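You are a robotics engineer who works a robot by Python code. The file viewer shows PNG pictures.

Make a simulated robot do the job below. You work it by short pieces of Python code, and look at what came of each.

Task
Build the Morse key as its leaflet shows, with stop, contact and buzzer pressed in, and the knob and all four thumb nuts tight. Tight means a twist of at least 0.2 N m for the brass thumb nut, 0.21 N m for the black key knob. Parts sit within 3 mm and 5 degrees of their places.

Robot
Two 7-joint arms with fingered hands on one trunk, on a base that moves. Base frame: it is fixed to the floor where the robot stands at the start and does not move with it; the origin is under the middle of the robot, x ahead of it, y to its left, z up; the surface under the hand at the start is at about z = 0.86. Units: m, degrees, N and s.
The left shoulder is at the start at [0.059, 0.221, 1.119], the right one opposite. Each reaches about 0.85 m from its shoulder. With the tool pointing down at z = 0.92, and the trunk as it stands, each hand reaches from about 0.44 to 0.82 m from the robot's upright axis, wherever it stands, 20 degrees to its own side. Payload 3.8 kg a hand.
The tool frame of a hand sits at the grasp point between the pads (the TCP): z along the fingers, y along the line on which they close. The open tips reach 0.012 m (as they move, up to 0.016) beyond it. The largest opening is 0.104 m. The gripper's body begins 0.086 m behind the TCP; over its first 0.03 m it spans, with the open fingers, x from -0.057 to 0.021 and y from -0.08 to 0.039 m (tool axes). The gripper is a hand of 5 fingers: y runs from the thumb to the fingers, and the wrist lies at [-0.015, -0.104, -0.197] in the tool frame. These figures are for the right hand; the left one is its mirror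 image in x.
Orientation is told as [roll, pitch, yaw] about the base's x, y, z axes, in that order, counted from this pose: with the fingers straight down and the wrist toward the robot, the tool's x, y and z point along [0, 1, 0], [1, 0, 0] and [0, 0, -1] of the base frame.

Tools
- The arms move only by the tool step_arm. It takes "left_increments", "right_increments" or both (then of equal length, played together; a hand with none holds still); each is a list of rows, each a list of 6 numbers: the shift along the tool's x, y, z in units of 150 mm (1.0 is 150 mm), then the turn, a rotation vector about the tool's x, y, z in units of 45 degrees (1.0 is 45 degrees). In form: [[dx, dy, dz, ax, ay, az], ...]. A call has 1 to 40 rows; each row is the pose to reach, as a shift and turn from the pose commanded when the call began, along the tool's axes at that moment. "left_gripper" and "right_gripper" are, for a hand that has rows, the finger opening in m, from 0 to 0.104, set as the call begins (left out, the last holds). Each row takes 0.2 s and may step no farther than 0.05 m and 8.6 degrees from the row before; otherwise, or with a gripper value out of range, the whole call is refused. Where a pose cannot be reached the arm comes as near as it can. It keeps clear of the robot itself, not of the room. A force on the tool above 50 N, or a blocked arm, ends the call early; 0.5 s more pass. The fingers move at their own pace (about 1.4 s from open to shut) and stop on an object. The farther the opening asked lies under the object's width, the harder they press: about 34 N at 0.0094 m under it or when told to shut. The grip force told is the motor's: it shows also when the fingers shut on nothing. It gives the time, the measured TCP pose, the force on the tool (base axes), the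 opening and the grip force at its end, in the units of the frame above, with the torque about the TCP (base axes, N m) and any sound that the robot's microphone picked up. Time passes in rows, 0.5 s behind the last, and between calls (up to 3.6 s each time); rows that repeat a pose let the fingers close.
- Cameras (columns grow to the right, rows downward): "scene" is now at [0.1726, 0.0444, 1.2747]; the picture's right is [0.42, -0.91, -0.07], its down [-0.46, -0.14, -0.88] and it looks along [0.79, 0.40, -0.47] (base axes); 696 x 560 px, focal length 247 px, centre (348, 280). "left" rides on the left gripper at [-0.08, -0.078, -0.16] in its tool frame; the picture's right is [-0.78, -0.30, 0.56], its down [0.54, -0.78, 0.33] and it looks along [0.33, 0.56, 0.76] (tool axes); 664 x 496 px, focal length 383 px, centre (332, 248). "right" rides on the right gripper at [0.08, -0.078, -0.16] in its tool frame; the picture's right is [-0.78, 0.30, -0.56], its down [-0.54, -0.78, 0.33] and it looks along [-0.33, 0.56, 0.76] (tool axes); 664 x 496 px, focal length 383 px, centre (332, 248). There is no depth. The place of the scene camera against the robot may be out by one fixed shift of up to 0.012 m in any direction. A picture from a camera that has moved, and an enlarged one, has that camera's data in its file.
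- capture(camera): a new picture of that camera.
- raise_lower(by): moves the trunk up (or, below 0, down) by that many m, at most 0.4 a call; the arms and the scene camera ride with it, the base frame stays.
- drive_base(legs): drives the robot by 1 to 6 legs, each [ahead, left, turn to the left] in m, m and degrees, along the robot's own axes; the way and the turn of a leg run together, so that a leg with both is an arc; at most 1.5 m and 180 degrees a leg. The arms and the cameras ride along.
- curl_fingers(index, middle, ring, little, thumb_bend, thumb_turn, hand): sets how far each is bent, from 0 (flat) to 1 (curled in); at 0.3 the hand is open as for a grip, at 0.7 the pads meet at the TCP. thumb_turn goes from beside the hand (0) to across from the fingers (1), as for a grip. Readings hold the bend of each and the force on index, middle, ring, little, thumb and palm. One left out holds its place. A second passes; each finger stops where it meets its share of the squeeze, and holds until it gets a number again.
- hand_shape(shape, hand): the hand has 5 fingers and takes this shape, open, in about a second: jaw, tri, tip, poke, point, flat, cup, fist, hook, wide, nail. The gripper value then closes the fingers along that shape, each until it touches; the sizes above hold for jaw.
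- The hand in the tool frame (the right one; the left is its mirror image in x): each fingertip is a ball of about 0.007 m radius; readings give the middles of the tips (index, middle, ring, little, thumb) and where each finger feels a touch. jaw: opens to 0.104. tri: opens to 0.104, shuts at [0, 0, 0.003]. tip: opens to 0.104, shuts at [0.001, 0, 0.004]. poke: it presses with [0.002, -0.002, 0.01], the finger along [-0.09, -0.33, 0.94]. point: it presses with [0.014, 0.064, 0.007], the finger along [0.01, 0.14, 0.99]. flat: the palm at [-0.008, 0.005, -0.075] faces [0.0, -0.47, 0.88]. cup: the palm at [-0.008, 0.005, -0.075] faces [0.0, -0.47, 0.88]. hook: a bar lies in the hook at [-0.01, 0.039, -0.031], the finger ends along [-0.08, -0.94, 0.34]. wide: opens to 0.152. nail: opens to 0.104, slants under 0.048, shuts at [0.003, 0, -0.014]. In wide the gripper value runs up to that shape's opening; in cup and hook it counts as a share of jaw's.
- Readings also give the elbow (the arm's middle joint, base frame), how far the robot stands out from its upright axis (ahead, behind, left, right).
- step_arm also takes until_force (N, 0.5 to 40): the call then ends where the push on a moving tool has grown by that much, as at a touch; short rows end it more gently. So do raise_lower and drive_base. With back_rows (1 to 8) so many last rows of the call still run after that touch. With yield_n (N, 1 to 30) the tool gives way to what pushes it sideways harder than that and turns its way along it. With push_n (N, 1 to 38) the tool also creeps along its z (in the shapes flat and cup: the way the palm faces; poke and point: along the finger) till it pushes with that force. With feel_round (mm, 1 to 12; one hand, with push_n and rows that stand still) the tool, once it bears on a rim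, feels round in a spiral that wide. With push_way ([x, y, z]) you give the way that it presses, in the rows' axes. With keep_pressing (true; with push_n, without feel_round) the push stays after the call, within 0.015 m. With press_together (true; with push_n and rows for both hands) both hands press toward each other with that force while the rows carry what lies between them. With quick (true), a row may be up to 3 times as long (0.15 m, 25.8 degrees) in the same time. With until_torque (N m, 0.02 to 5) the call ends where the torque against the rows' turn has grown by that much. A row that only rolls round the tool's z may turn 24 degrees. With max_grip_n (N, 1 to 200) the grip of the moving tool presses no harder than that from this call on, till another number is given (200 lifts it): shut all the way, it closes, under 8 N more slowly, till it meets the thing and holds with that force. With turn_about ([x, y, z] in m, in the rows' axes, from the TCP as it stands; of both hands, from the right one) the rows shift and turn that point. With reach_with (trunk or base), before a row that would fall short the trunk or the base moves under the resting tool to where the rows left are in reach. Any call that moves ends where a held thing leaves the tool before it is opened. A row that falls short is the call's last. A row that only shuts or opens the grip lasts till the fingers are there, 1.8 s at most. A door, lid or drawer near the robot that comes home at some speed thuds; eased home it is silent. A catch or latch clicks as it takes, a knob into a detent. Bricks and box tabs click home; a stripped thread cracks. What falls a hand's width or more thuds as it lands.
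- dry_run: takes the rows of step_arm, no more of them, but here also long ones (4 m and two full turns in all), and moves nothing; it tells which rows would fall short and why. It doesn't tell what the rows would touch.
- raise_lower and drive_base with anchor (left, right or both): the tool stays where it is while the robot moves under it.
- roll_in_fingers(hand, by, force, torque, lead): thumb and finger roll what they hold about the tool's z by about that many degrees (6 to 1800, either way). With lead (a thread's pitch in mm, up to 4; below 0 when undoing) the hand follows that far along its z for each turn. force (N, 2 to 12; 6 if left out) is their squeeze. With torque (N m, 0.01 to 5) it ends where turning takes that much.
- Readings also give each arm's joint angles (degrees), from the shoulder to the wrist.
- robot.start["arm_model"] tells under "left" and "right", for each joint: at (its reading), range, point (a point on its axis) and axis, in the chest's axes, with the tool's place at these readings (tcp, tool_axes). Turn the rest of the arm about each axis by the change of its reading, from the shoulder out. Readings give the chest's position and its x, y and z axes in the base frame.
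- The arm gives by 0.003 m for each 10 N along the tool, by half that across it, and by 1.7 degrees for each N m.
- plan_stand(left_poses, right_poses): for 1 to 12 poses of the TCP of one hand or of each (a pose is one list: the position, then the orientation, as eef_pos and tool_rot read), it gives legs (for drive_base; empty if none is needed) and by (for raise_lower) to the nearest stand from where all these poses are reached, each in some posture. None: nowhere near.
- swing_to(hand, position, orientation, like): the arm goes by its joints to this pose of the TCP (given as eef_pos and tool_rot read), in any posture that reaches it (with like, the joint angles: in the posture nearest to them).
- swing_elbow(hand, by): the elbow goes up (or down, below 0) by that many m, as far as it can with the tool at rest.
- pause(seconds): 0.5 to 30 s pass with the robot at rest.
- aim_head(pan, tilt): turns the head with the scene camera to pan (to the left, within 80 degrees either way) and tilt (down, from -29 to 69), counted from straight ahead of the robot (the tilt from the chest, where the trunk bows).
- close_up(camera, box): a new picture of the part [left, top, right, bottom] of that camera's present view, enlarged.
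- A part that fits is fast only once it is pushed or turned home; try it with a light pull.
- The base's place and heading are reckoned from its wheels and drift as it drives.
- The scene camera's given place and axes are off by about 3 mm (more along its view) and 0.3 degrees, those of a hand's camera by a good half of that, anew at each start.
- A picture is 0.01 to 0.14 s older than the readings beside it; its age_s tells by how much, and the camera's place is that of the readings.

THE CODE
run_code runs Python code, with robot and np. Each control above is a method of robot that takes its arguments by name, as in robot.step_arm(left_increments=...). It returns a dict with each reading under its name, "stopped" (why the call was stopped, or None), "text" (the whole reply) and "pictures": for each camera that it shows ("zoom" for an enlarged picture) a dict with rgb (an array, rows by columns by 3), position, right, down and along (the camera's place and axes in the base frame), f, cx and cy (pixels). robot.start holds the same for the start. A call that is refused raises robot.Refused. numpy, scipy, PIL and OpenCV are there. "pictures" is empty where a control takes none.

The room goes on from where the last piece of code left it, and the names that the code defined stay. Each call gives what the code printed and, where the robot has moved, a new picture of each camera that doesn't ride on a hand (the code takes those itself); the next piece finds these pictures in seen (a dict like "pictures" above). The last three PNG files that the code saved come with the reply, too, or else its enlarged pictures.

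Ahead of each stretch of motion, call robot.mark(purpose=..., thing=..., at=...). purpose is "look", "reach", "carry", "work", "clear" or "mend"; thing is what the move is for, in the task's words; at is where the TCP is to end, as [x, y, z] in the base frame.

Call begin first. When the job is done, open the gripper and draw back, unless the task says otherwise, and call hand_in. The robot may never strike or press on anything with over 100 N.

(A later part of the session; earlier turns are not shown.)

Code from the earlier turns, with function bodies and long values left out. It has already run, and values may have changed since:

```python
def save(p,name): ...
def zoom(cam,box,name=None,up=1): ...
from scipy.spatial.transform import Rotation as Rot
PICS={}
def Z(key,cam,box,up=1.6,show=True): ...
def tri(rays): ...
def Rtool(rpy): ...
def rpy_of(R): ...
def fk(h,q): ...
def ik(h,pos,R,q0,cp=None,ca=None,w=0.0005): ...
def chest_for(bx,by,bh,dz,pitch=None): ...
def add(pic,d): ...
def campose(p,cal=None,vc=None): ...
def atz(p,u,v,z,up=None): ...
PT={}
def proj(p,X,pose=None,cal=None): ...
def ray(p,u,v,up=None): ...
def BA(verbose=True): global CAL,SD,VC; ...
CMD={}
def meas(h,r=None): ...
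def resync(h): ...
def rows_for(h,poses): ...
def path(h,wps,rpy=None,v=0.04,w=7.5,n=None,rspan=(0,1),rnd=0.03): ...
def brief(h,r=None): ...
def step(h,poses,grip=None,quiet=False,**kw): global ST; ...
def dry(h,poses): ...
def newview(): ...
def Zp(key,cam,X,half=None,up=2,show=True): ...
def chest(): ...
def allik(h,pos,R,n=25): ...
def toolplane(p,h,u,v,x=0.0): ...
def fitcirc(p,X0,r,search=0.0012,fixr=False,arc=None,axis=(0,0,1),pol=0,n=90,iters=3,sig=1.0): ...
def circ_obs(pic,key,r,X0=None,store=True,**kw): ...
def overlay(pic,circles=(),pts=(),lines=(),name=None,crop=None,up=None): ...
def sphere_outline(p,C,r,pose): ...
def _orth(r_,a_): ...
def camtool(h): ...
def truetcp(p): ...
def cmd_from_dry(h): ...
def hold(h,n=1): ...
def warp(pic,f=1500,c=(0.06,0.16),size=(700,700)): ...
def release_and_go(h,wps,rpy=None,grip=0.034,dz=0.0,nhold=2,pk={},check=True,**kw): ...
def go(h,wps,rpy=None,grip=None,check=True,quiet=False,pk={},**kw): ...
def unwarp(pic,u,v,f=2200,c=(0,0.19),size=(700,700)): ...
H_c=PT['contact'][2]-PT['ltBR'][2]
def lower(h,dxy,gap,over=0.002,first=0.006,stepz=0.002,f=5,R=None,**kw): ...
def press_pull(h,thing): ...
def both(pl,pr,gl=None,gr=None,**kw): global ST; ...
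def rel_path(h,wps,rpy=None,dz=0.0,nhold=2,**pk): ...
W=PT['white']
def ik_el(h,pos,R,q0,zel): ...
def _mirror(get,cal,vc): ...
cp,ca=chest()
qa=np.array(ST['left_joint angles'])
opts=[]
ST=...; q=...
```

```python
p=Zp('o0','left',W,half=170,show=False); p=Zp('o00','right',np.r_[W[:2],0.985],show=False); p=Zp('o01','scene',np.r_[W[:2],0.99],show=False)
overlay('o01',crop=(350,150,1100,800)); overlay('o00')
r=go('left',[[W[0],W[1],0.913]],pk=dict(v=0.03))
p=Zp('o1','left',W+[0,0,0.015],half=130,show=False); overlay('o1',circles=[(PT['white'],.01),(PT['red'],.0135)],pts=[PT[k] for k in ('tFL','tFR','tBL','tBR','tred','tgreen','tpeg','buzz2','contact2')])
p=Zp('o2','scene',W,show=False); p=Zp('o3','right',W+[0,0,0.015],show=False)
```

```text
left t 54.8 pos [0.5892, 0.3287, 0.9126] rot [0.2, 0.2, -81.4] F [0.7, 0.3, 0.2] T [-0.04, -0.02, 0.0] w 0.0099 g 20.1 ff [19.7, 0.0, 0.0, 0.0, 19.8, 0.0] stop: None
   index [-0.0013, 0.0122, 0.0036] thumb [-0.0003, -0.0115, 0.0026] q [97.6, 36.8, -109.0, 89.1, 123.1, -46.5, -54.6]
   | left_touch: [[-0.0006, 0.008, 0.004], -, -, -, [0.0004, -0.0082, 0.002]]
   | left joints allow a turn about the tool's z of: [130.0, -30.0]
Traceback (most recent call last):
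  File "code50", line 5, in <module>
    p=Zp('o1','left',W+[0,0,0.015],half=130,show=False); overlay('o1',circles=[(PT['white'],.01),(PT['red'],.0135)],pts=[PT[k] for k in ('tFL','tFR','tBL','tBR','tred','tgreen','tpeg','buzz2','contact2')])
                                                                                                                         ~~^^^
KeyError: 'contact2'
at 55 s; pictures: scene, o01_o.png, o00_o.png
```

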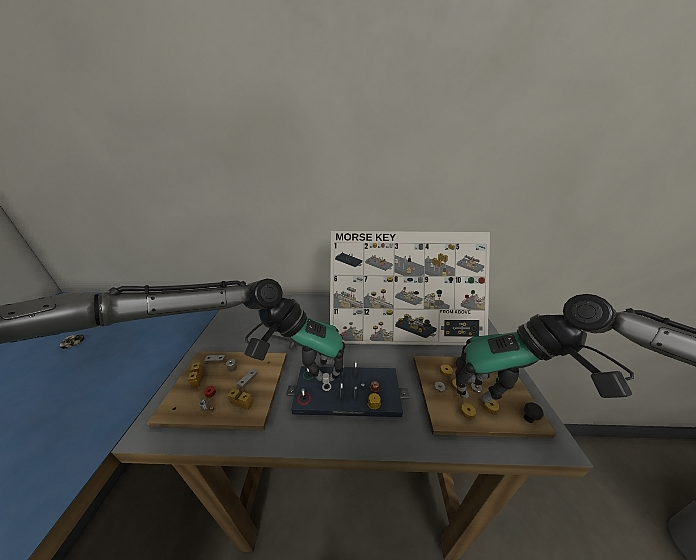

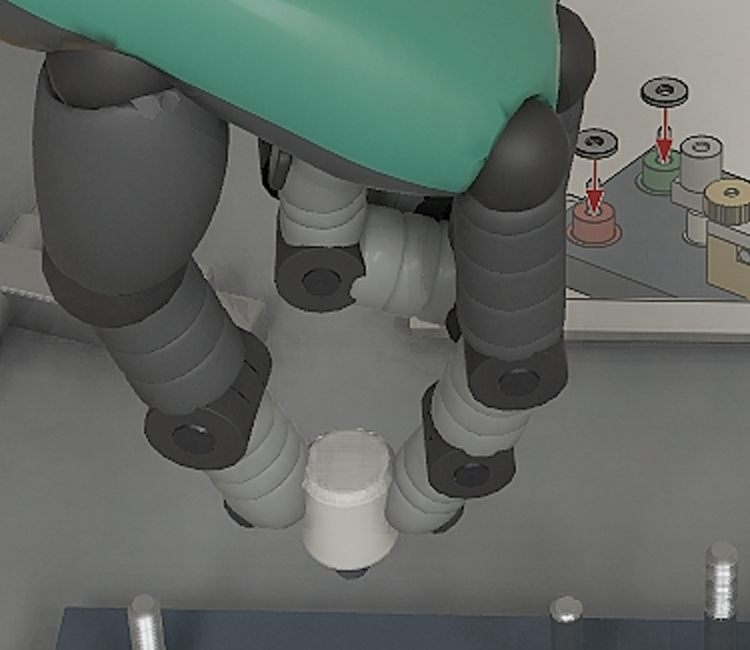

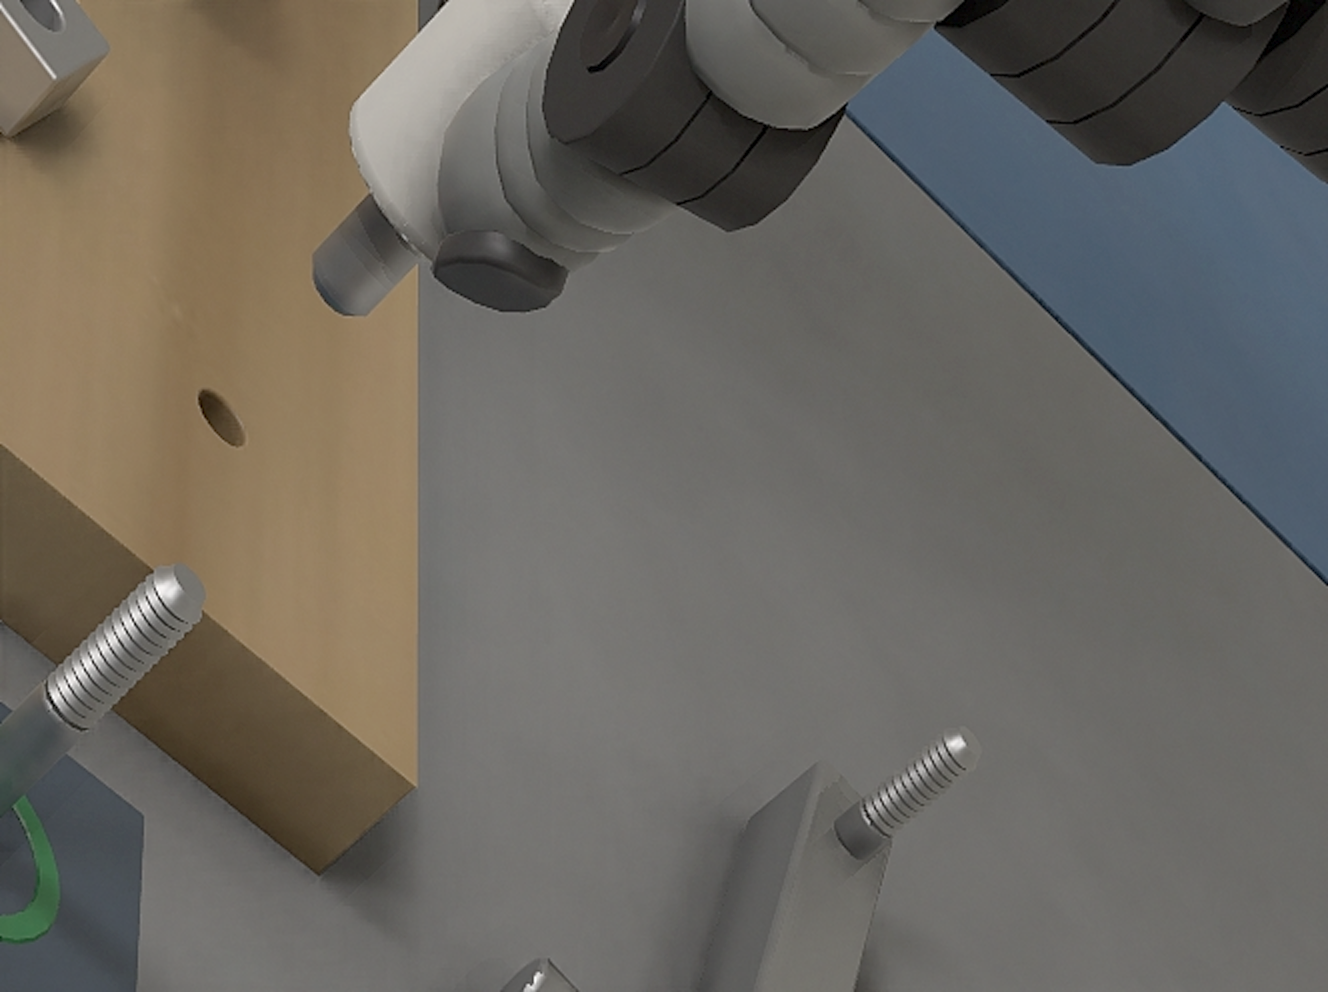

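```python
PT['contact2']=np.r_[PT['copper'][:2],PT['copper'][2]+H_c]
overlay('o1',circles=[(PT['white'],.01),(PT['red'],.0135)],pts=[PT[k] for k in ('tFL','tFR','tBL','tBR','tred','tgreen','tpeg','buzz2','contact2')])
p=Zp('o2','scene',W,show=False); p=Zp('o3','right',W+[0,0,0.015],show=False)
overlay('o2',crop=(350,250,1050,800),circles=[(PT['white'],.01)]); overlay('o3',circles=[(PT['white'],.01)],pts=[PT[k] for k in ('tFL','tFR','tBL','tBR','tgreen')])
```

```text
at 55 s; pictures: o1_o.png, o2_o.png, o3_o.png
```

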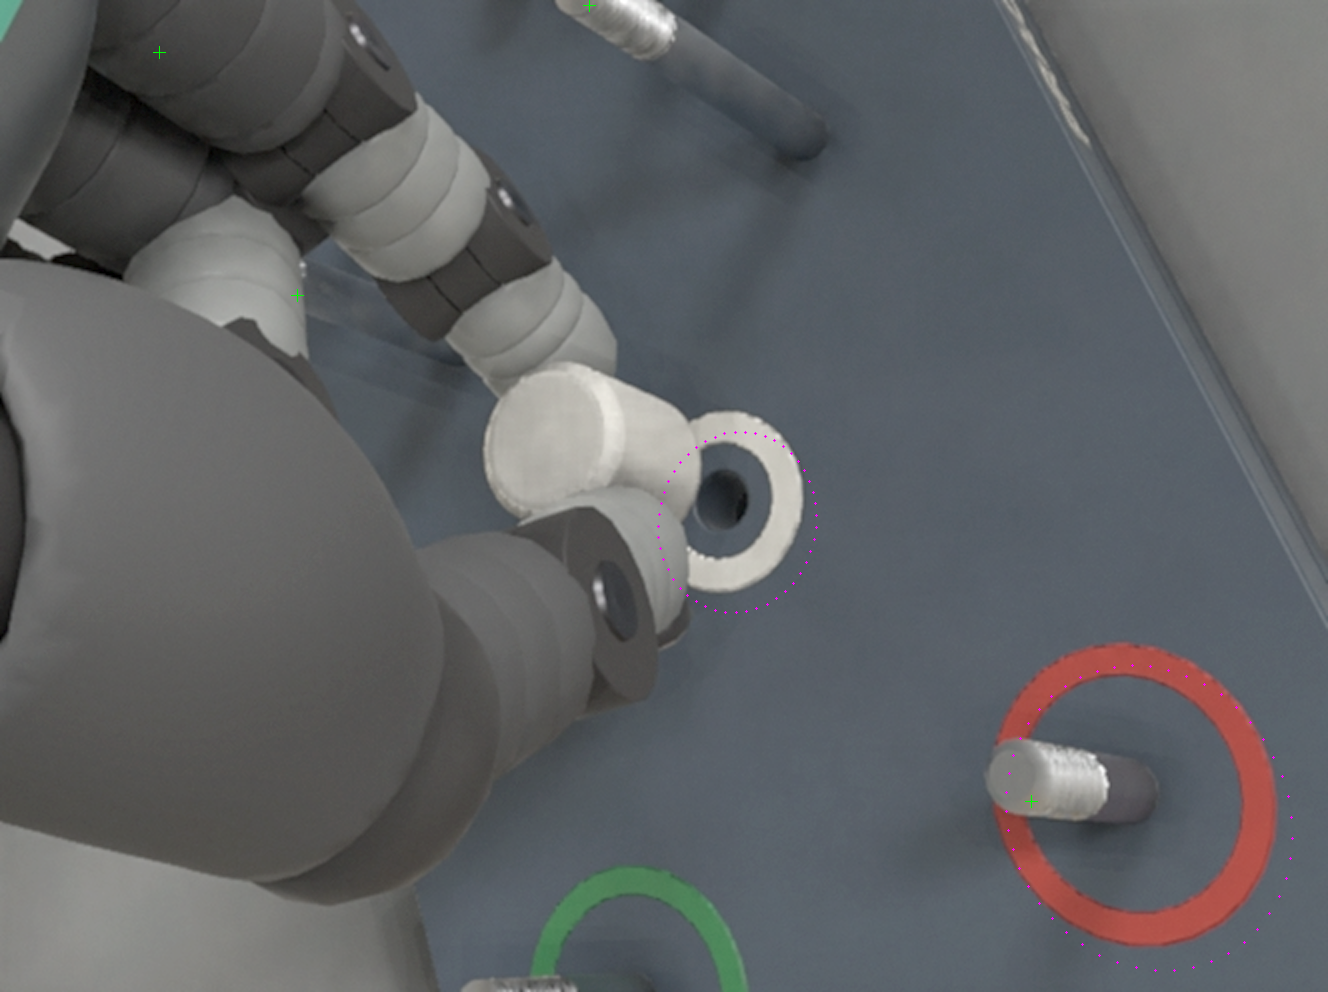

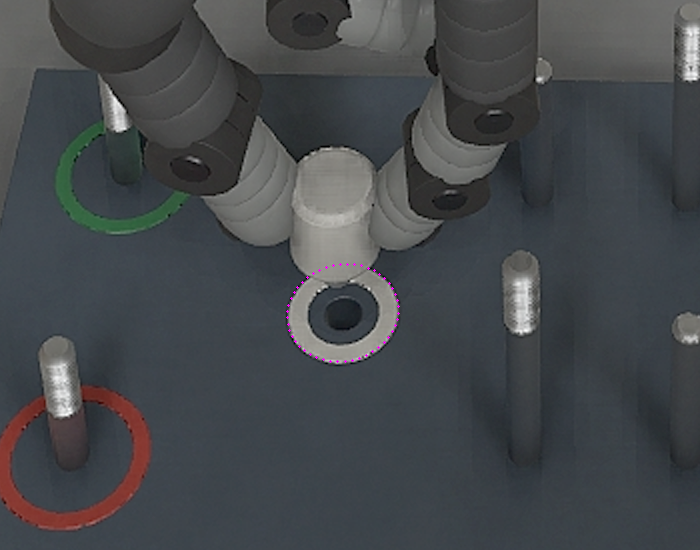

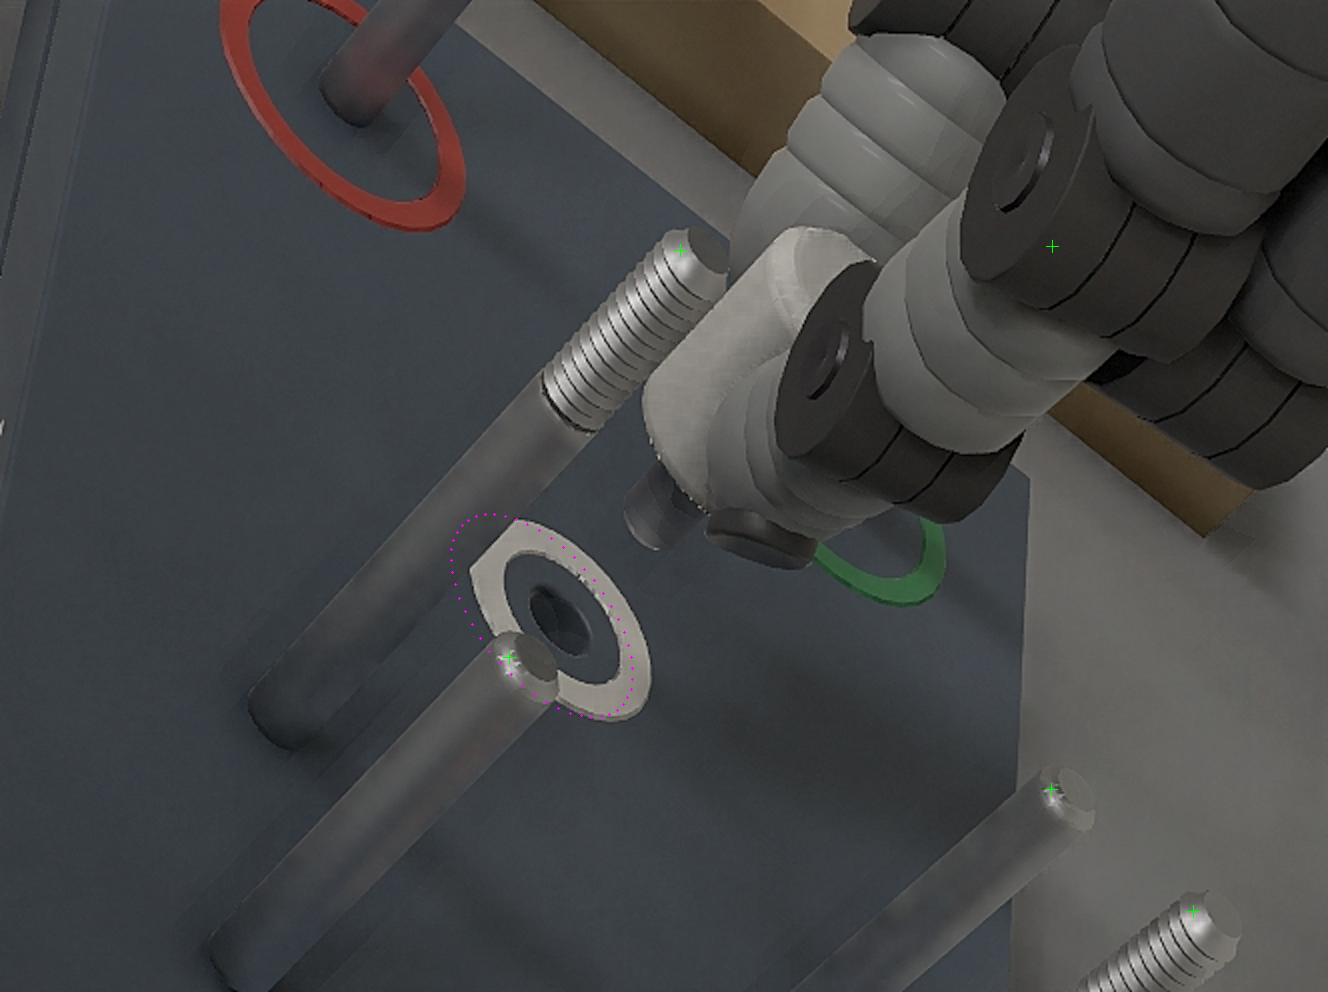

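```python
add('o1',{'white':(722,501),'red':(1134,793),'tred':(1012,777)})
circ_obs('o1','white',.010,arc=[(85,270)]); circ_obs('o1','red',.0135)
add('o3',{'white':(561,621),'tFL':(703,250),'tFR':(534,660),'tBL':(1073,790),'tBR':(1220,911),'cBL':(1030,481)})
circ_obs('o3','white',.010,arc=[(-110,110)])
for k in ('red','green'): circ_obs('o2',k,.0135)
circ_obs('o2','white',.010,arc=[(60,300)]); add('o2',{'tFL':(870,512),'tred':(407,597),'tBR':(1040,263),'cBL':(387,319)})
BA()
add('n1',{}) 
Hs=0.016
P,Rt=truetcp(PICS['o1']); print(P,CMD['left'][0],rpy_of(Rt))
top0=tri([ray(PICS['o1'],549,441),ray(PICS['o2'],685,429)]); print('top',top0)
top,rr,q=fitcirc(PICS['o1'],top0[0]-[0,0,.001],.008,arc=[(-100,60)],fixr=True); bot,rr,q2=fitcirc(PICS['o1'],top0[0]-[0,0,Hs],.008,arc=[(175,250)],fixr=True); print(top,bot,q,q2)
b2,rr,q=fitcirc(PICS['o2'],bot,.008,arc=[(110,250)],fixr=True); print('scene bottom',b2,q)
for z in (bot[2]-0.008,bot[2]-0.009,bot[2]-0.010): print('stem',z,atz(PICS['o3'],642,530,z))
print('hole',PT['white'])
```

```text
o1 white r 10.06 q 0.98 moved [-0.02 -0.07] [722.  500.3]
o1 red r 13.58 q 0.94 moved [ 0.45 -0.3 ] [1128.5  791. ]
o3 white r 10.12 q 0.75 moved [-0.08  0.35] [561. 618.]
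o2 red r 13.45 q 0.83 moved [-0.28 -0.12] [422.4 706.6]
o2 green r 13.39 q 0.50 moved [-0.14 -0.1 ] [477.  422.8]
o2 white r 9.86 q 0.80 moved [-0.34 -0.15] [693.2 564. ]
chi2 230.1 n 767 par 327
scene [ 1.5 -0.   2.9] [-0.02  0.14  0.07] sd [1.7 2.6 2.4] intr [0.0007 0.0026] [0.0022 0.0017]
left [-0.3 -0.7 -0.5] [ 0.11 -0.22  0.18] sd [0.9 0.7 1.4] intr [-0.0026 -0.0037] [0.0031 0.0022]
right [-1.3 -0.8  0.2] [ 0.16 -0.05  0.02] sd [0.9 0.7 1.4] intr [-0.0014 -0.0005] [0.0026 0.0021]
shift [ 4.4 -1.1 -1.8] ep0 [ 0.0023  0.0035 -0.0013]
big: [('f3', 'leafBL', 0.54), ('l2_lt', 'spring', 0.54), ('l_board', 'leafBL', 0.59), ('l_lt', 'stop', 0.52), ('l_lt', 'cap1b', 0.62), ('l_lt', 'ltFR', 0.85), ('l_lt', 'ltBR', 0.71), ('l_lt', 'levT', 1.07), ('l_lt', 'levP', 0.85), ('m3', 'cBL', 0.55), ('s2_lever', 'levP', 0.59), ('s_lt', 'levT', 0.58)]
[0.5904 0.3277 0.9136] [0.5907 0.3281 0.913 ] [  0.3031   0.2551 -81.2109]
top (array([0.59  , 0.3281, 0.9159]), [np.float64(0.00036402286567641177), np.float64(0.0003640228656762328)])
[0.59   0.328  0.9149] [0.5897 0.3285 0.8999] 0.65 0.6111111111111112
scene bottom [0.5894 0.3284 0.8999] 0.6285714285714286
stem 0.8919283358649688 [0.589  0.3252 0.8919]
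stem 0.8909283358649688 [0.5895 0.3269 0.8909]
stem 0.8899283358649688 [0.59   0.3287 0.8899]
hole [0.5902 0.3282 0.8795]
at 55 s; pictures: none, as the robot has not moved
```

```python
r=lower('left',[0.0006,-0.0004],0.0204)
if 'snap' in r['text']: press_pull('left','stop')
p=Zp('p1','right',W+[0,0,0.015],show=False); overlay('p1',crop=(200,200,1100,900))
```

```text
seat cmd z 0.8926
left t 57.8 pos [0.5914, 0.3285, 0.8921] rot [0.3, 0.2, -81.4] F [-0.1, 2.0, 0.4] T [-0.03, 0.02, 0.02] w 0.01 g 20.0 ff [18.7, 0.0, 0.0, 0.0, 19.9, 0.1] stop: stopped in row 11 (left hand): the force on the tool changed by as much as was asked; the commanded pose now lies on the row's line, as far along as the tool got
   index [-0.0007, 0.0118, 0.0043] thumb [-0.0009, -0.0131, 0.0024] q [94.9, 36.0, -108.8, 87.6, 122.3, -45.3, -55.8]
   | left_touch: [[-0.0009, 0.0083, 0.0041], -, -, -, [-0.0005, -0.0084, 0.0025]]
   | left joints allow a turn about the tool's z of: [130.0, -20.0]
   | heard: snap
   | stopped in row 11 (left hand): the force on the tool changed by as much as was asked; the commanded pose now lies on the row's line, as far along as the tool got
cmd [0.591  0.3279 0.8925]
press [-1.3, 2.4, 7.8] [0.5916, 0.3284, 0.8916] False
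pull [-0.6, 0.1, -0.1] None [0.5915, 0.3283, 0.8978] True
at 60 s; pictures: scene, p1_o.png
```

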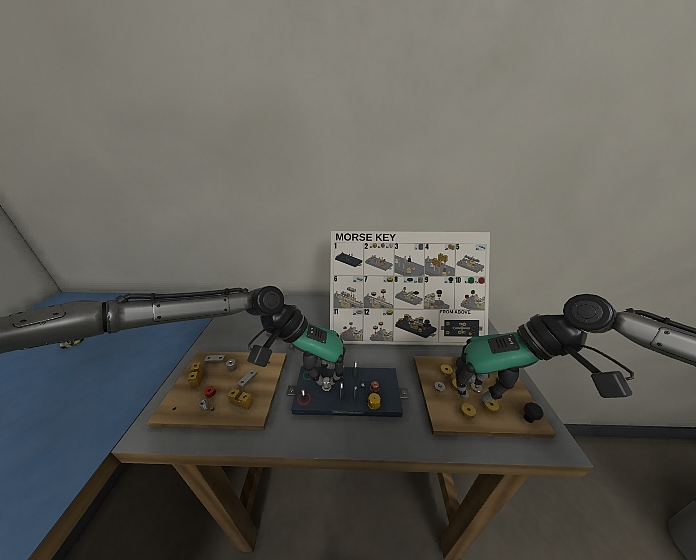

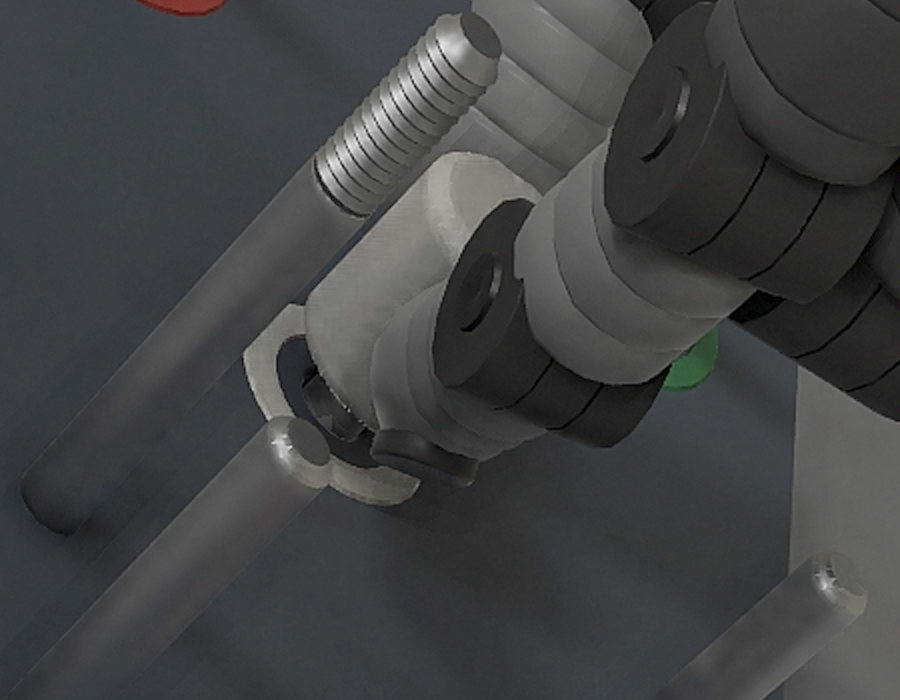

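```python
print([l for l in ST['text'].split('\n') if 'heard' in l])
robot.mark(purpose="mend",thing="stop",at=[0.591,0.328,0.892])
c=np.array([0.5910,0.3279,0.8925]); R=CMD['left'][1]
r=step('left',[(c+[0,0,z],R) for z in (0.009,0.013)],quiet=True)
zz=(0.009,0.006,0.004,0.002,0.0,-0.002,-0.004,-0.006)
r=step('left',[(c+[0,0,z],R) for z in zz],until_force=14)
```

```text
['heard: pop']
left t 62.5 pos [0.5909, 0.327, 0.8906] rot [0.3, 0.0, -81.6] F [-3.4, 1.9, 10.3] T [0.03, 0.0, -0.01] w 0.0095 g 19.3 ff [19.3, 0.0, 0.0, 0.1, 21.8, 0.1] stop: None
   index [-0.0007, 0.0118, 0.0043] thumb [0.0, -0.013, 0.0032] q [93.8, 36.0, -107.5, 87.0, 121.6, -46.0, -56.1]
   | left_touch: [[-0.0009, 0.0072, 0.0044], -, -, -, [0.0001, -0.0081, 0.0033]]
   | left joints allow a turn about the tool's z of: [130.0, -20.0]
   | heard: snap
at 63 s; pictures: scene
```

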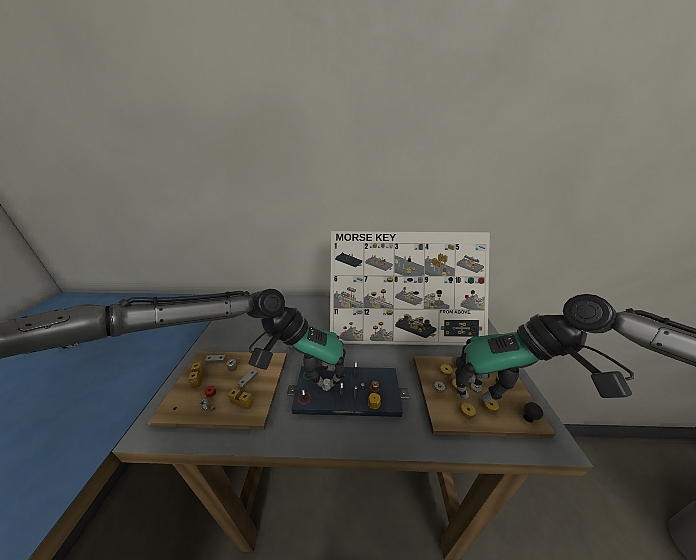

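```python
robot.mark(purpose="work",thing="stop",at=[0.591,0.328,0.893])
r=step('left',[(c+[0,0,z],R) for z in (-0.003,0.0,0.0012,0.0012,0.0012)])
p=Zp('p2','right',W+[0,0,0.015],show=False); overlay('p2',crop=(200,200,1100,900))
print(PT['spring'],PT['tpeg'])
p=Zp('p3','scene',PT['spring'],half=30,show=False); 
overlay('p3',circles=[(np.r_[PT['spring'][:2],0.8755],.007),(PT['spring'],.007)])
```

```text
left t 63.6 pos [0.5912, 0.3277, 0.8927] rot [0.0, 0.1, -81.8] F [-0.3, -0.2, -1.3] T [-0.01, 0.0, -0.03] w 0.0094 g 19.8 ff [18.9, 0.0, 0.1, 0.0, 19.3, 0.0] stop: None
   index [-0.0011, 0.0122, 0.0044] thumb [-0.0008, -0.0126, 0.0029] q [93.8, 36.1, -107.2, 87.0, 121.7, -46.6, -56.1]
   | left_mean force: [-1.09, 0.09, -0.99]
   | left_touch: [[-0.0012, 0.0078, 0.0048], -, -, -, [-0.0008, -0.0075, 0.0034]]
   | right_mean force: [0.25, 0.15, -0.12]
   | left joints allow a turn about the tool's z of: [130.0, -20.0]
[0.5111 0.5612 0.8921] [0.5998 0.2508 0.889 ]
at 64 s; pictures: scene, p2_o.png, p3_o.png
```

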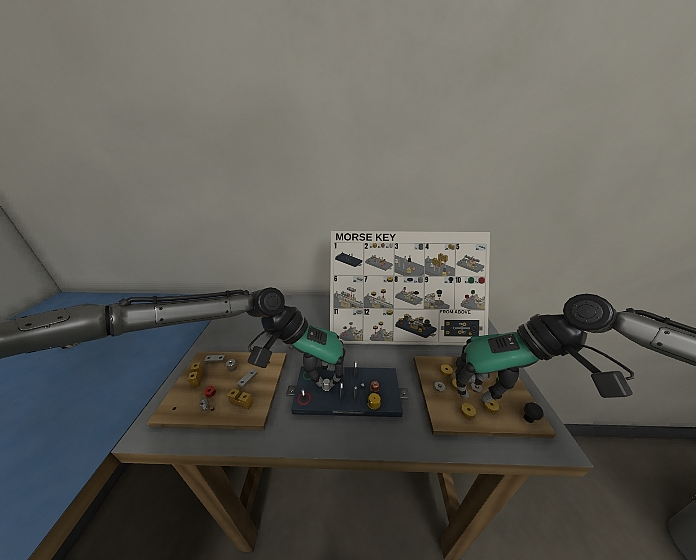

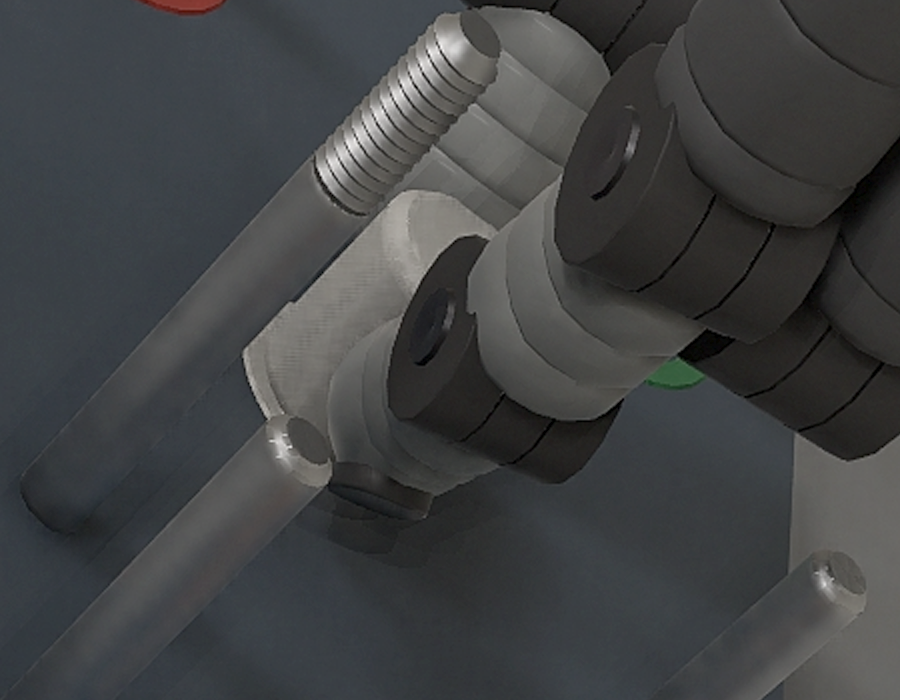

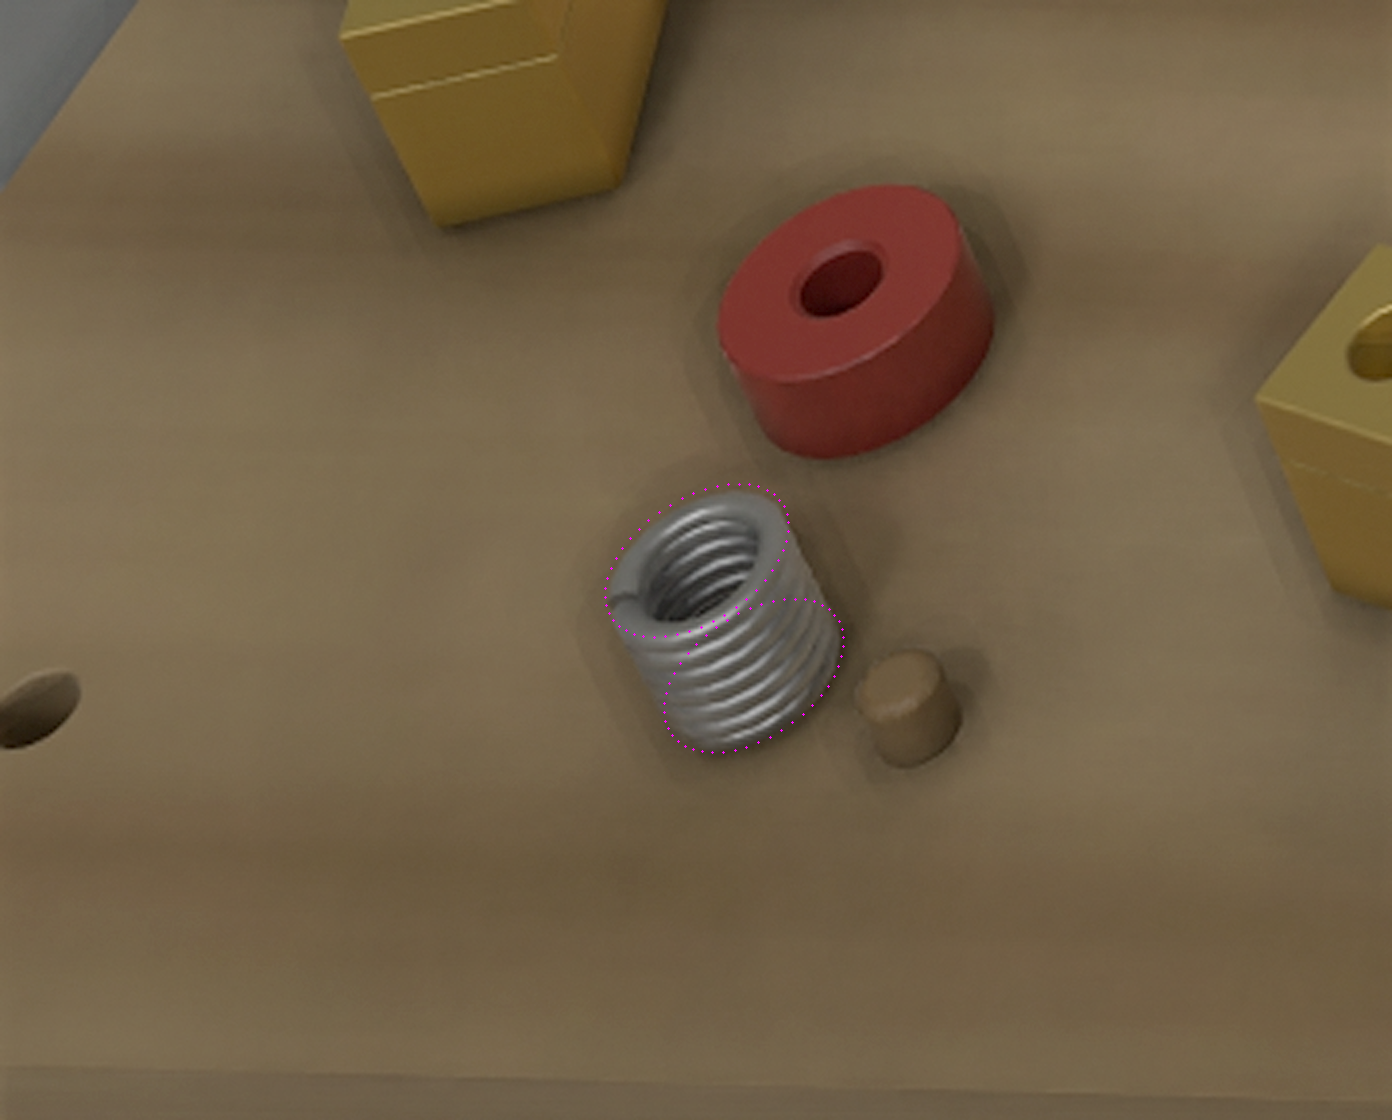

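```python
P,Rt=truetcp(PICS['o1'])
def T(obs): X,e=tri([ray(PICS[k],*uv) for k,uv in obs.items()]); return np.round(Rt.T@(X-P)*1000,1),np.round(np.array(e)*1000,1)
print('tIP cap',T({'o1':(617,597),'o2':(540,417)}))
print('iDIP cap',T({'o1':(512,205),'o2':(799,449),'o3':(825,360)}))
print('iPIP cap',T({'o1':(370,42),'o2':(843,371),'o3':(1025,160)}))
def TP(pic,u,v,x,P=P,Rt=Rt):
    o,d=ray(PICS[pic],u,v); o=Rt.T@(o-P); d=Rt.T@d; return np.round((o+d*(x/1000-o[0])/d[0])*1000,1)
print('mDIP cap',TP('o2',659,273,3),TP('o2',659,273,0))
P0_=P+[0,0,0.062]
for n,uv,x in (('tMCP',(470,415),-2),('tMCP L',(393,415),-2),('tCMC',(470,230),-4),('iMCP',(868,305),-5),('iMCP R',(914,305),-5),('tIP edge',(495,585),-9),('iPIP edge',(917,530),-11),('iDIP edge',(864,620),-9),('tnail',(585,668),0),('inail',(800,674),0)): print(n,TP('o01',*uv,x,P0_))
# finger widths from the right camera
o,d=ray(PICS['o3'],825,360); 
for n,a,b in (('DIP',(790,455),(950,520)),('PIP',(975,275),(1175,355))):
    pa=[]
    for uv in (a,b):
        o,d=ray(PICS['o3'],*uv); o=Rt.T@(o-P); d=Rt.T@d; y=0.027 if n=='DIP' else 0.036; pa.append(np.round((o+d*(y-o[1])/d[1])*1000,1))
    print(n,pa)
Pm,Rm=truetcp(PICS['m1'])
print('open32: tIP',TP('m2',408,558,-9,Pm,Rm),'iDIP',TP('m2',850,591,-9,Pm,Rm),'iPIP',TP('m2',817,509,-11,Pm,Rm),'mDIP',TP('m2',664,437,3,Pm,Rm))
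```

```text
tIP cap (array([ -9.7, -23.6, -17.8]), array([0.2, 0.2]))
iDIP cap (array([-9. , 20.1, -8.9]), array([0.2, 0.2, 0.1]))
iPIP cap (array([-12.4,  28.1, -33.1]), array([0.2, 0.2, 0.2]))
mDIP cap [  3.   -3.5 -38.7] [  0.   -3.1 -42.2]
tMCP [ -2.  -33.3 -49. ]
tMCP L [ -2.  -45.2 -49. ]
tCMC [ -4.  -29.8 -88. ]
iMCP [ -5.   28.6 -74.2]
iMCP R [ -5.   35.5 -74.2]
tIP edge [ -9.  -30.9 -19.4]
iPIP edge [-11.   35.7 -33.5]
iDIP edge [ -9.   27.1 -11.4]
tnail [  0.  -19.6   9.9]
inail [ 0.  15.9 11.4]
DIP [array([-8.8, 27. , -5.1]), array([ 4.3, 27. , -8.5])]
PIP [array([-12.6,  36. , -28.7]), array([  2.7,  36. , -32.9])]
open32: tIP [ -9.  -37.3 -18. ] iDIP [ -9.   28.5 -10.3] iPIP [-11.   32.6 -33.5] mDIP [  3.   -0.5 -31.2]
at 64 s; pictures: none, as the robot has not moved
```

```python
def handpts(h,s):
    """spheres (tool frame, m) for tip half-separation s (m)"""
    s=s*1000; e=s-12
    ch=[[(-.5,s,4,7.3),(-1.5,20+.7*e,-9.5,8.0),(-4.5,28+.4*e,-33,8.6),(-5,28,-74,9)],
        [(0,-s,2.7,7.7),(-1,-23.6-1.15*e,-18,9.2),(-2,-33-.7*e,-49,12),(-4,-30,-88,14)],
        [(9,-3,-42,7.5),(10.5,-1,-32,8.3),(11,25,-40,8.6),(12,28,-76,9)],
        [(24.6,-7,-52,7.5),(26,-3,-40,8.3),(28,22,-46,8.6),(29,26,-78,9)],
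        [(36,-9,-54,7.5),(39,-4,-44,8.3),(43,16,-50,8.6),(46,20,-80,9)]]
    out=[]
    for c in ch:
        c=np.array(c,float)
        for a,b in zip(c[:-1],c[1:]):
            for t in np.linspace(0,1,7): out.append(a+(b-a)*t)
    out+= [(0,s+4.5,7.5,3.6),(0,-s-5.5,7,3.6)]
    out=np.array(out)/1000
    if h=='right': out[:,0]*=-1
    return out
def sdf(X,ob):
    if ob[0]=='cyl':
        _,c,r,ztop=ob; dr=np.linalg.norm(X[:,:2]-c[:2],axis=1)-r; dz=X[:,2]-ztop
    else:
        _,c,yaw,hl,hw,ztop=ob; a=np.radians(yaw); D=X[:,:2]-c[:2]; q=np.abs(np.c_[D@[np.cos(a),np.sin(a)],D@[-np.sin(a),np.cos(a)]])-[hl,hw]
        dr=np.linalg.norm(np.maximum(q,0),axis=1)+np.minimum(q.max(1),0); dz=X[:,2]-ztop
    return np.hypot(np.maximum(dr,0),np.maximum(dz,0))+np.minimum(np.maximum(dr,dz),0)
def clear(h,pos,R,s,obs,skip=()):
    H=handpts(h,s); X=np.array(pos)+H[:,:3]@R.T
    d={k:(sdf(X,o)-H[:,3]).min() for k,o in obs.items() if k not in skip}; k=min(d,key=d.get); return round(d[k]*1000,1),k
ZB=PT['white'][2]; ZT=PT['ltFL'][2]
Bc=np.mean([PT[k] for k in ('tFL','tFR','tBL','tBR')],0); Bc[2]=ZB
U=PT['copper']-PT['white']; U/=np.linalg.norm(U); V=np.array([-U[1],U[0],0]); BY=np.degrees(np.arctan2(V[1],V[0])); print(Bc,BY)
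for k in ('tFL','tFR','tBL','tBR','tpeg','copper','yellow','white','tred','tgreen'): d=PT[k]-Bc; print(k,np.round([d@U*1000,d@V*1000,d[2]*1000],1))
def ang(a,b): d=PT[b]-PT[a]; return np.degrees(np.arctan2(d[1],d[0]))
def mid(a,b): return (PT[a]+PT[b])/2
OB={k:('cyl',PT[k],.003,PT[k][2]) for k in ('tFL','tFR','tBL','tBR','tred','tgreen')}
OB.update(peg=('cyl',PT['tpeg'],.0035,PT['tpeg'][2]),contact=('cyl',PT['copper'],.008,ZB+.013),cpin=('cyl',PT['copper'],.003,ZB+.016),buzz=('cyl',PT['yellow'],.012,ZB+.016),stop=('cyl',PT['white'],.008,ZB+.016))
wpeg=atz(PICS['p3'],901,686,ZT+0.007); print('wpeg',wpeg)
OT={'wpeg':('cyl',wpeg,.003,ZT+.007),'rcol':('cyl',PT['rcol'],.010,PT['rcol'][2]),'weight':('cyl',PT['weight'],.010,PT['weight'][2]),'spring':('cyl',PT['spring'],.007,PT['spring'][2])}
for n in ('blk1','blk2'): OT[n]=('box',mid(n+'a',n+'b'),ang(n+'a',n+'b'),.022,.008,PT[n+'a'][2])
for n in ('cap1','cap2'): OT[n]=('box',mid(n+'a',n+'b'),ang(n+'a',n+'b'),.022,.007,PT[n+'a'][2])
for n in ('blk1','blk2','cap1','cap2'): print(n,OT[n][1],round(OT[n][2],1),np.linalg.norm(PT[n+'a']-PT[n+'b']))
def lean(yaw,a): return Rtool([0,0,yaw])@Rot.from_euler('y',a,degrees=True).as_matrix()
for h,yaws in (('left',range(-180,40,10)),('right',range(-20,140,10))):
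    print(h)
    for yaw in yaws:
        row=[]
        for a in (-20,-10,0,10,20):
            R=lean(yaw,a); pos=np.r_[PT['tpeg'][:2],ZB+0.0125]-R@[0,0,0.0035]
            row.append(str(min(clear(h,pos,R,s,OB,('peg',)) for s in (0.011,0.0165))[0]))
        R=lean(yaw,0); print(yaw,' '.join(x.rjust(6) for x in row),'| pick',clear(h,np.r_[PT['spring'][:2],ZT+0.016],R,0.019,OT,('spring',)))
```

```text
[0.596  0.2805 0.8795] 6.996476085208955
tFL [-14.  -26.   50.6]
tFR [ 13.9 -25.8  35. ]
tBL [-14.  26.  35.]
tBR [14.  25.8 50.6]
tpeg [30.   0.1  9.6]
copper [56.  0. -0.]
yellow [ 52. -35.  -0.]
white [-48.1   0.    0. ]
tred [-92.  -28.9  29.4]
tgreen [-92.1  29.1  29.4]
wpeg [0.5082 0.5432 0.8827]
blk1 [0.53   0.493  0.9036] -99.1 0.028076528967896402
blk2 [0.5699 0.6207 0.9036] 24.5 0.0278764977245149
cap1 [0.5847 0.5083 0.8838] -19.7 0.028012973821442466
cap2 [0.625  0.6137 0.8838] -78.8 0.027980074765713906
left
-180    5.3    2.9   -1.1   -5.3   -8.5 | pick (np.float64(-4.2), 'rcol')
-170    5.0    4.8   -0.5   -6.9  -12.6 | pick (np.float64(-6.2), 'rcol')
-160    2.9    0.3   -5.3  -11.4  -11.2 | pick (np.float64(-6.2), 'rcol')
-150   -1.5   -4.7   -9.6  -11.5   -8.4 | pick (np.float64(-4.6), 'rcol')
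-140   -6.2   -9.8  -10.9   -6.7   -3.6 | pick (np.float64(-2.2), 'rcol')
-130  -11.2  -11.2   -5.9   -1.7    0.8 | pick (np.float64(0.7), 'rcol')
-120  -12.7   -7.6   -1.2    1.3    1.2 | pick (np.float64(-0.7), 'wpeg')
-110   -9.0   -2.8   -1.7   -1.4   -1.5 | pick (np.float64(-2.2), 'wpeg')
-100   -4.6   -4.4   -4.2   -4.0   -4.3 | pick (np.float64(-2.3), 'wpeg')
-90   -5.8   -5.8   -5.9   -6.2   -6.4 | pick (np.float64(-2.3), 'wpeg')
-80   -6.6   -6.5   -6.4   -6.2   -6.4 | pick (np.float64(-1.6), 'wpeg')
-70   -5.3   -5.3   -5.5   -5.8   -6.0 | pick (np.float64(0.4), 'wpeg')
-60   -4.2   -7.6   -3.7   -4.0   -4.7 | pick (np.float64(3.0), 'wpeg')
-50   -3.3   -7.1   -2.3   -3.8   -7.4 | pick (np.float64(5.7), 'wpeg')
-40   -4.6   -5.8   -5.1   -8.8  -11.5 | pick (np.float64(8.3), 'rcol')
-30   -6.8   -6.4   -9.8   -9.7   -6.5 | pick (np.float64(5.0), 'rcol')
-20   -9.7  -10.3   -8.3   -4.8   -1.8 | pick (np.float64(1.7), 'rcol')
-10  -10.7   -7.1   -3.4    0.1    2.4 | pick (np.float64(-1.3), 'rcol')
0   -5.9   -7.0   -1.7    4.5    5.2 | pick (np.float64(-3.9), 'rcol')
10   -5.2   -5.6   -3.1    2.1    2.8 | pick (np.float64(-6.2), 'rcol')
20   -9.8   -3.7   -3.1   -0.6    1.3 | pick (np.float64(-6.4), 'rcol')
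30   -8.5   -8.9   -3.0   -1.6    1.0 | pick (np.float64(-4.7), 'rcol')
right
-20   -6.2   -9.4  -10.0   -6.7   -3.2 | pick (np.float64(0.7), 'rcol')
-10  -11.3   -9.1   -5.4   -1.7    1.4 | pick (np.float64(-2.2), 'rcol')
0   -7.6   -4.1   -0.4    3.2    5.4 | pick (np.float64(-4.5), 'rcol')
10  -11.1   -7.6   -1.5    4.6    3.6 | pick (np.float64(-6.2), 'rcol')
20   -8.7  -11.3   -6.3   -0.1    1.9 | pick (np.float64(-6.4), 'rcol')
30   -4.7   -7.0  -10.2   -5.1   -0.9 | pick (np.float64(-4.1), 'rcol')
40   -1.4   -3.0   -6.6  -10.0   -5.0 | pick (np.float64(-1.6), 'rcol')
50    0.9   -1.5   -1.9   -7.6   -9.7 | pick (np.float64(1.4), 'rcol')
60    0.7   -0.1   -3.2   -2.7   -8.9 | pick (np.float64(-0.3), 'wpeg')
70   -1.9   -2.0   -2.9   -5.8   -4.0 | pick (np.float64(-1.4), 'wpeg')
80   -4.6   -4.3   -4.4   -7.0   -6.3 | pick (np.float64(-1.4), 'wpeg')
90   -7.3   -7.0   -6.7   -6.3   -9.5 | pick (np.float64(-1.4), 'wpeg')
100   -6.8   -7.1   -7.3   -7.5   -8.6 | pick (np.float64(-0.6), 'wpeg')
110   -5.2   -5.1   -5.0   -5.3   -6.0 | pick (np.float64(1.3), 'wpeg')
120   -4.8   -3.3   -3.0   -5.9   -4.0 | pick (np.float64(3.7), 'wpeg')
130   -8.5   -5.1   -2.6   -7.5   -3.8 | pick (np.float64(6.3), 'wpeg')
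at 64 s; pictures: none, as the robot has not moved
```

```python
q=np.array(ST['left_joint angles'])
for name,pos,yaw in (('pick',np.r_[PT['spring'][:2],ZT+0.012],-42),('place',np.r_[PT['tpeg'][:2],ZB+0.012],2)):
    for a in (10,14,18):
        R=lean(yaw,a); P_=pos-R@[0,0,0.0035]; qq,e,m=ik('left',P_,R,q,*chest())
        print(name,a,np.round(rpy_of(R),1),np.round(qq),round(e,3),round(m),[clear('left',P_,R,s,OT if name=='pick' else OB,('spring','peg')) for s in (0.011,0.0165,0.019)])
Sp=np.r_[PT['spring'][:2],ZT+0.012]; R1=lean(-42,14); R2=lean(2,14)
s_=CMD['left']; c=s_[0]
pp=rel_path('left',[[c[0],c[1],0.965],[Sp[0],Sp[1],0.965],[Sp[0],Sp[1],0.915]],rpy_of(R1),dz=-0.001,rspan=(0.2,0.9))
CMD['left']=pp[-1]; p2=path('left',[[Sp[0],Sp[1],0.975],np.r_[PT['tpeg'][:2],0.975],np.r_[PT['tpeg'][:2],0.893]],rpy_of(R2),rspan=(0.15,0.8)); CMD['left']=s_
print(len(pp),len(p2)); dry('left',(pp+p2)[:40] if len(pp+p2)<=40 else (pp+p2)[::2]+[p2[-1]])
```

```text
pick 10 [ 10.   0. -42.] [ 77.  84. -92. 117.  82. -36. -21.] 0.001 27 [(np.float64(5.4), 'wpeg'), (np.float64(6.7), 'wpeg'), (np.float64(7.8), 'wpeg')]
pick 14 [ 14.  -0. -42.] [ 78.  85. -94. 120.  73. -34. -15.] 0.0 24 [(np.float64(5.5), 'wpeg'), (np.float64(6.8), 'wpeg'), (np.float64(7.9), 'wpeg')]
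pick 18 [ 18.   0. -42.] [ 73.  85. -90. 123.  64. -34.  -9.] 0.0 21 [(np.float64(5.5), 'wpeg'), (np.float64(6.8), 'wpeg'), (np.float64(7.9), 'wpeg')]
place 10 [10.  0.  2.] [ 103.   11. -117.   98.   54.  -71.   91.] 0.001 30 [(np.float64(4.5), 'tBR'), (np.float64(4.5), 'tBR'), (np.float64(4.5), 'tBR')]
place 14 [14.  0.  2.] [ 100.    9. -114.   96.   53.  -76.   88.] 0.0 32 [(np.float64(7.1), 'tBR'), (np.float64(5.5), 'buzz'), (np.float64(4.6), 'buzz')]
place 18 [18.  0.  2.] [ 100.    6. -114.   94.   53.  -79.   86.] 0.0 29 [(np.float64(7.2), 'buzz'), (np.float64(4.8), 'buzz'), (np.float64(3.8), 'buzz')]
15 16
every row is in reach
left fingertips at the last pose, as now bent (base frame): [[0.612, 0.251, 0.889], [0.598, 0.244, 0.951], [0.596, 0.259, 0.962], [0.593, 0.269, 0.971], [0.587, 0.25, 0.89]]
at 64 s; pictures: scene
```

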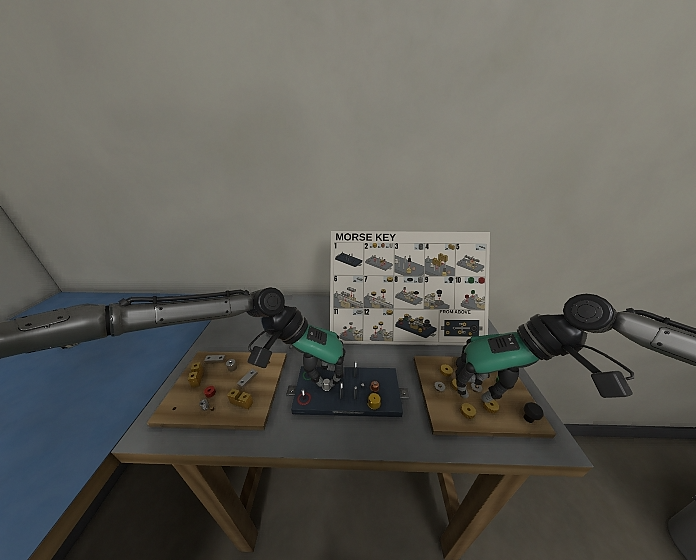

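```python
robot.mark(purpose="reach",thing="spring",at=[float(Sp[0]),float(Sp[1]),0.891])
print(clear('left',CMD['left'][0],CMD['left'][1],0.0195,OB,('stop',)))
pp=rel_path('left',[[c[0],c[1],0.97],[Sp[0],Sp[1],0.97],[Sp[0],Sp[1]-0.001,0.916]],rpy_of(R1),dz=-0.001,rspan=(0.2,0.9))
r=step('left',pp,grip=0.024)
p=Zp('q1','left',Sp,half=200,show=False); overlay('q1',pts=[PT[k] for k in ('spring','cap1a','cap1b','weight','blk1a','blk1b','blk2a','blk2b','cap2a','cap2b','rcol','ltFR')]+[wpeg])
p=Zp('q2','left',Sp,half=80,show=False); overlay('q2',circles=[(np.r_[PT['spring'][:2],ZT],.0068),(PT['spring'],.0068)],crop=(300,150,1050,850))
p=Zp('q3','scene',W,show=False); overlay('q3',crop=(400,300,1100,800))
```

```text
(np.float64(11.6), 'tFL')
left t 67.0 pos [0.5117, 0.5612, 0.916] rot [14.0, -0.2, -42.1] F [-0.4, 0.2, 0.1] T [-0.01, 0.0, 0.0] w 0.025 g 0.1 ff [0.1, 0.0, 0.0, 0.0, 0.1, 0.1] stop: None
   index [0.0002, 0.0202, 0.004] thumb [0.0, -0.0201, 0.0038] q [105.6, 85.2, -118.6, 121.3, 76.9, -35.2, -15.7]
   | left joints allow a turn about the tool's z of: [180.0, -150.0]
at 67 s; pictures: scene, q1_o.png, q2_o.png, q3_o.png
```

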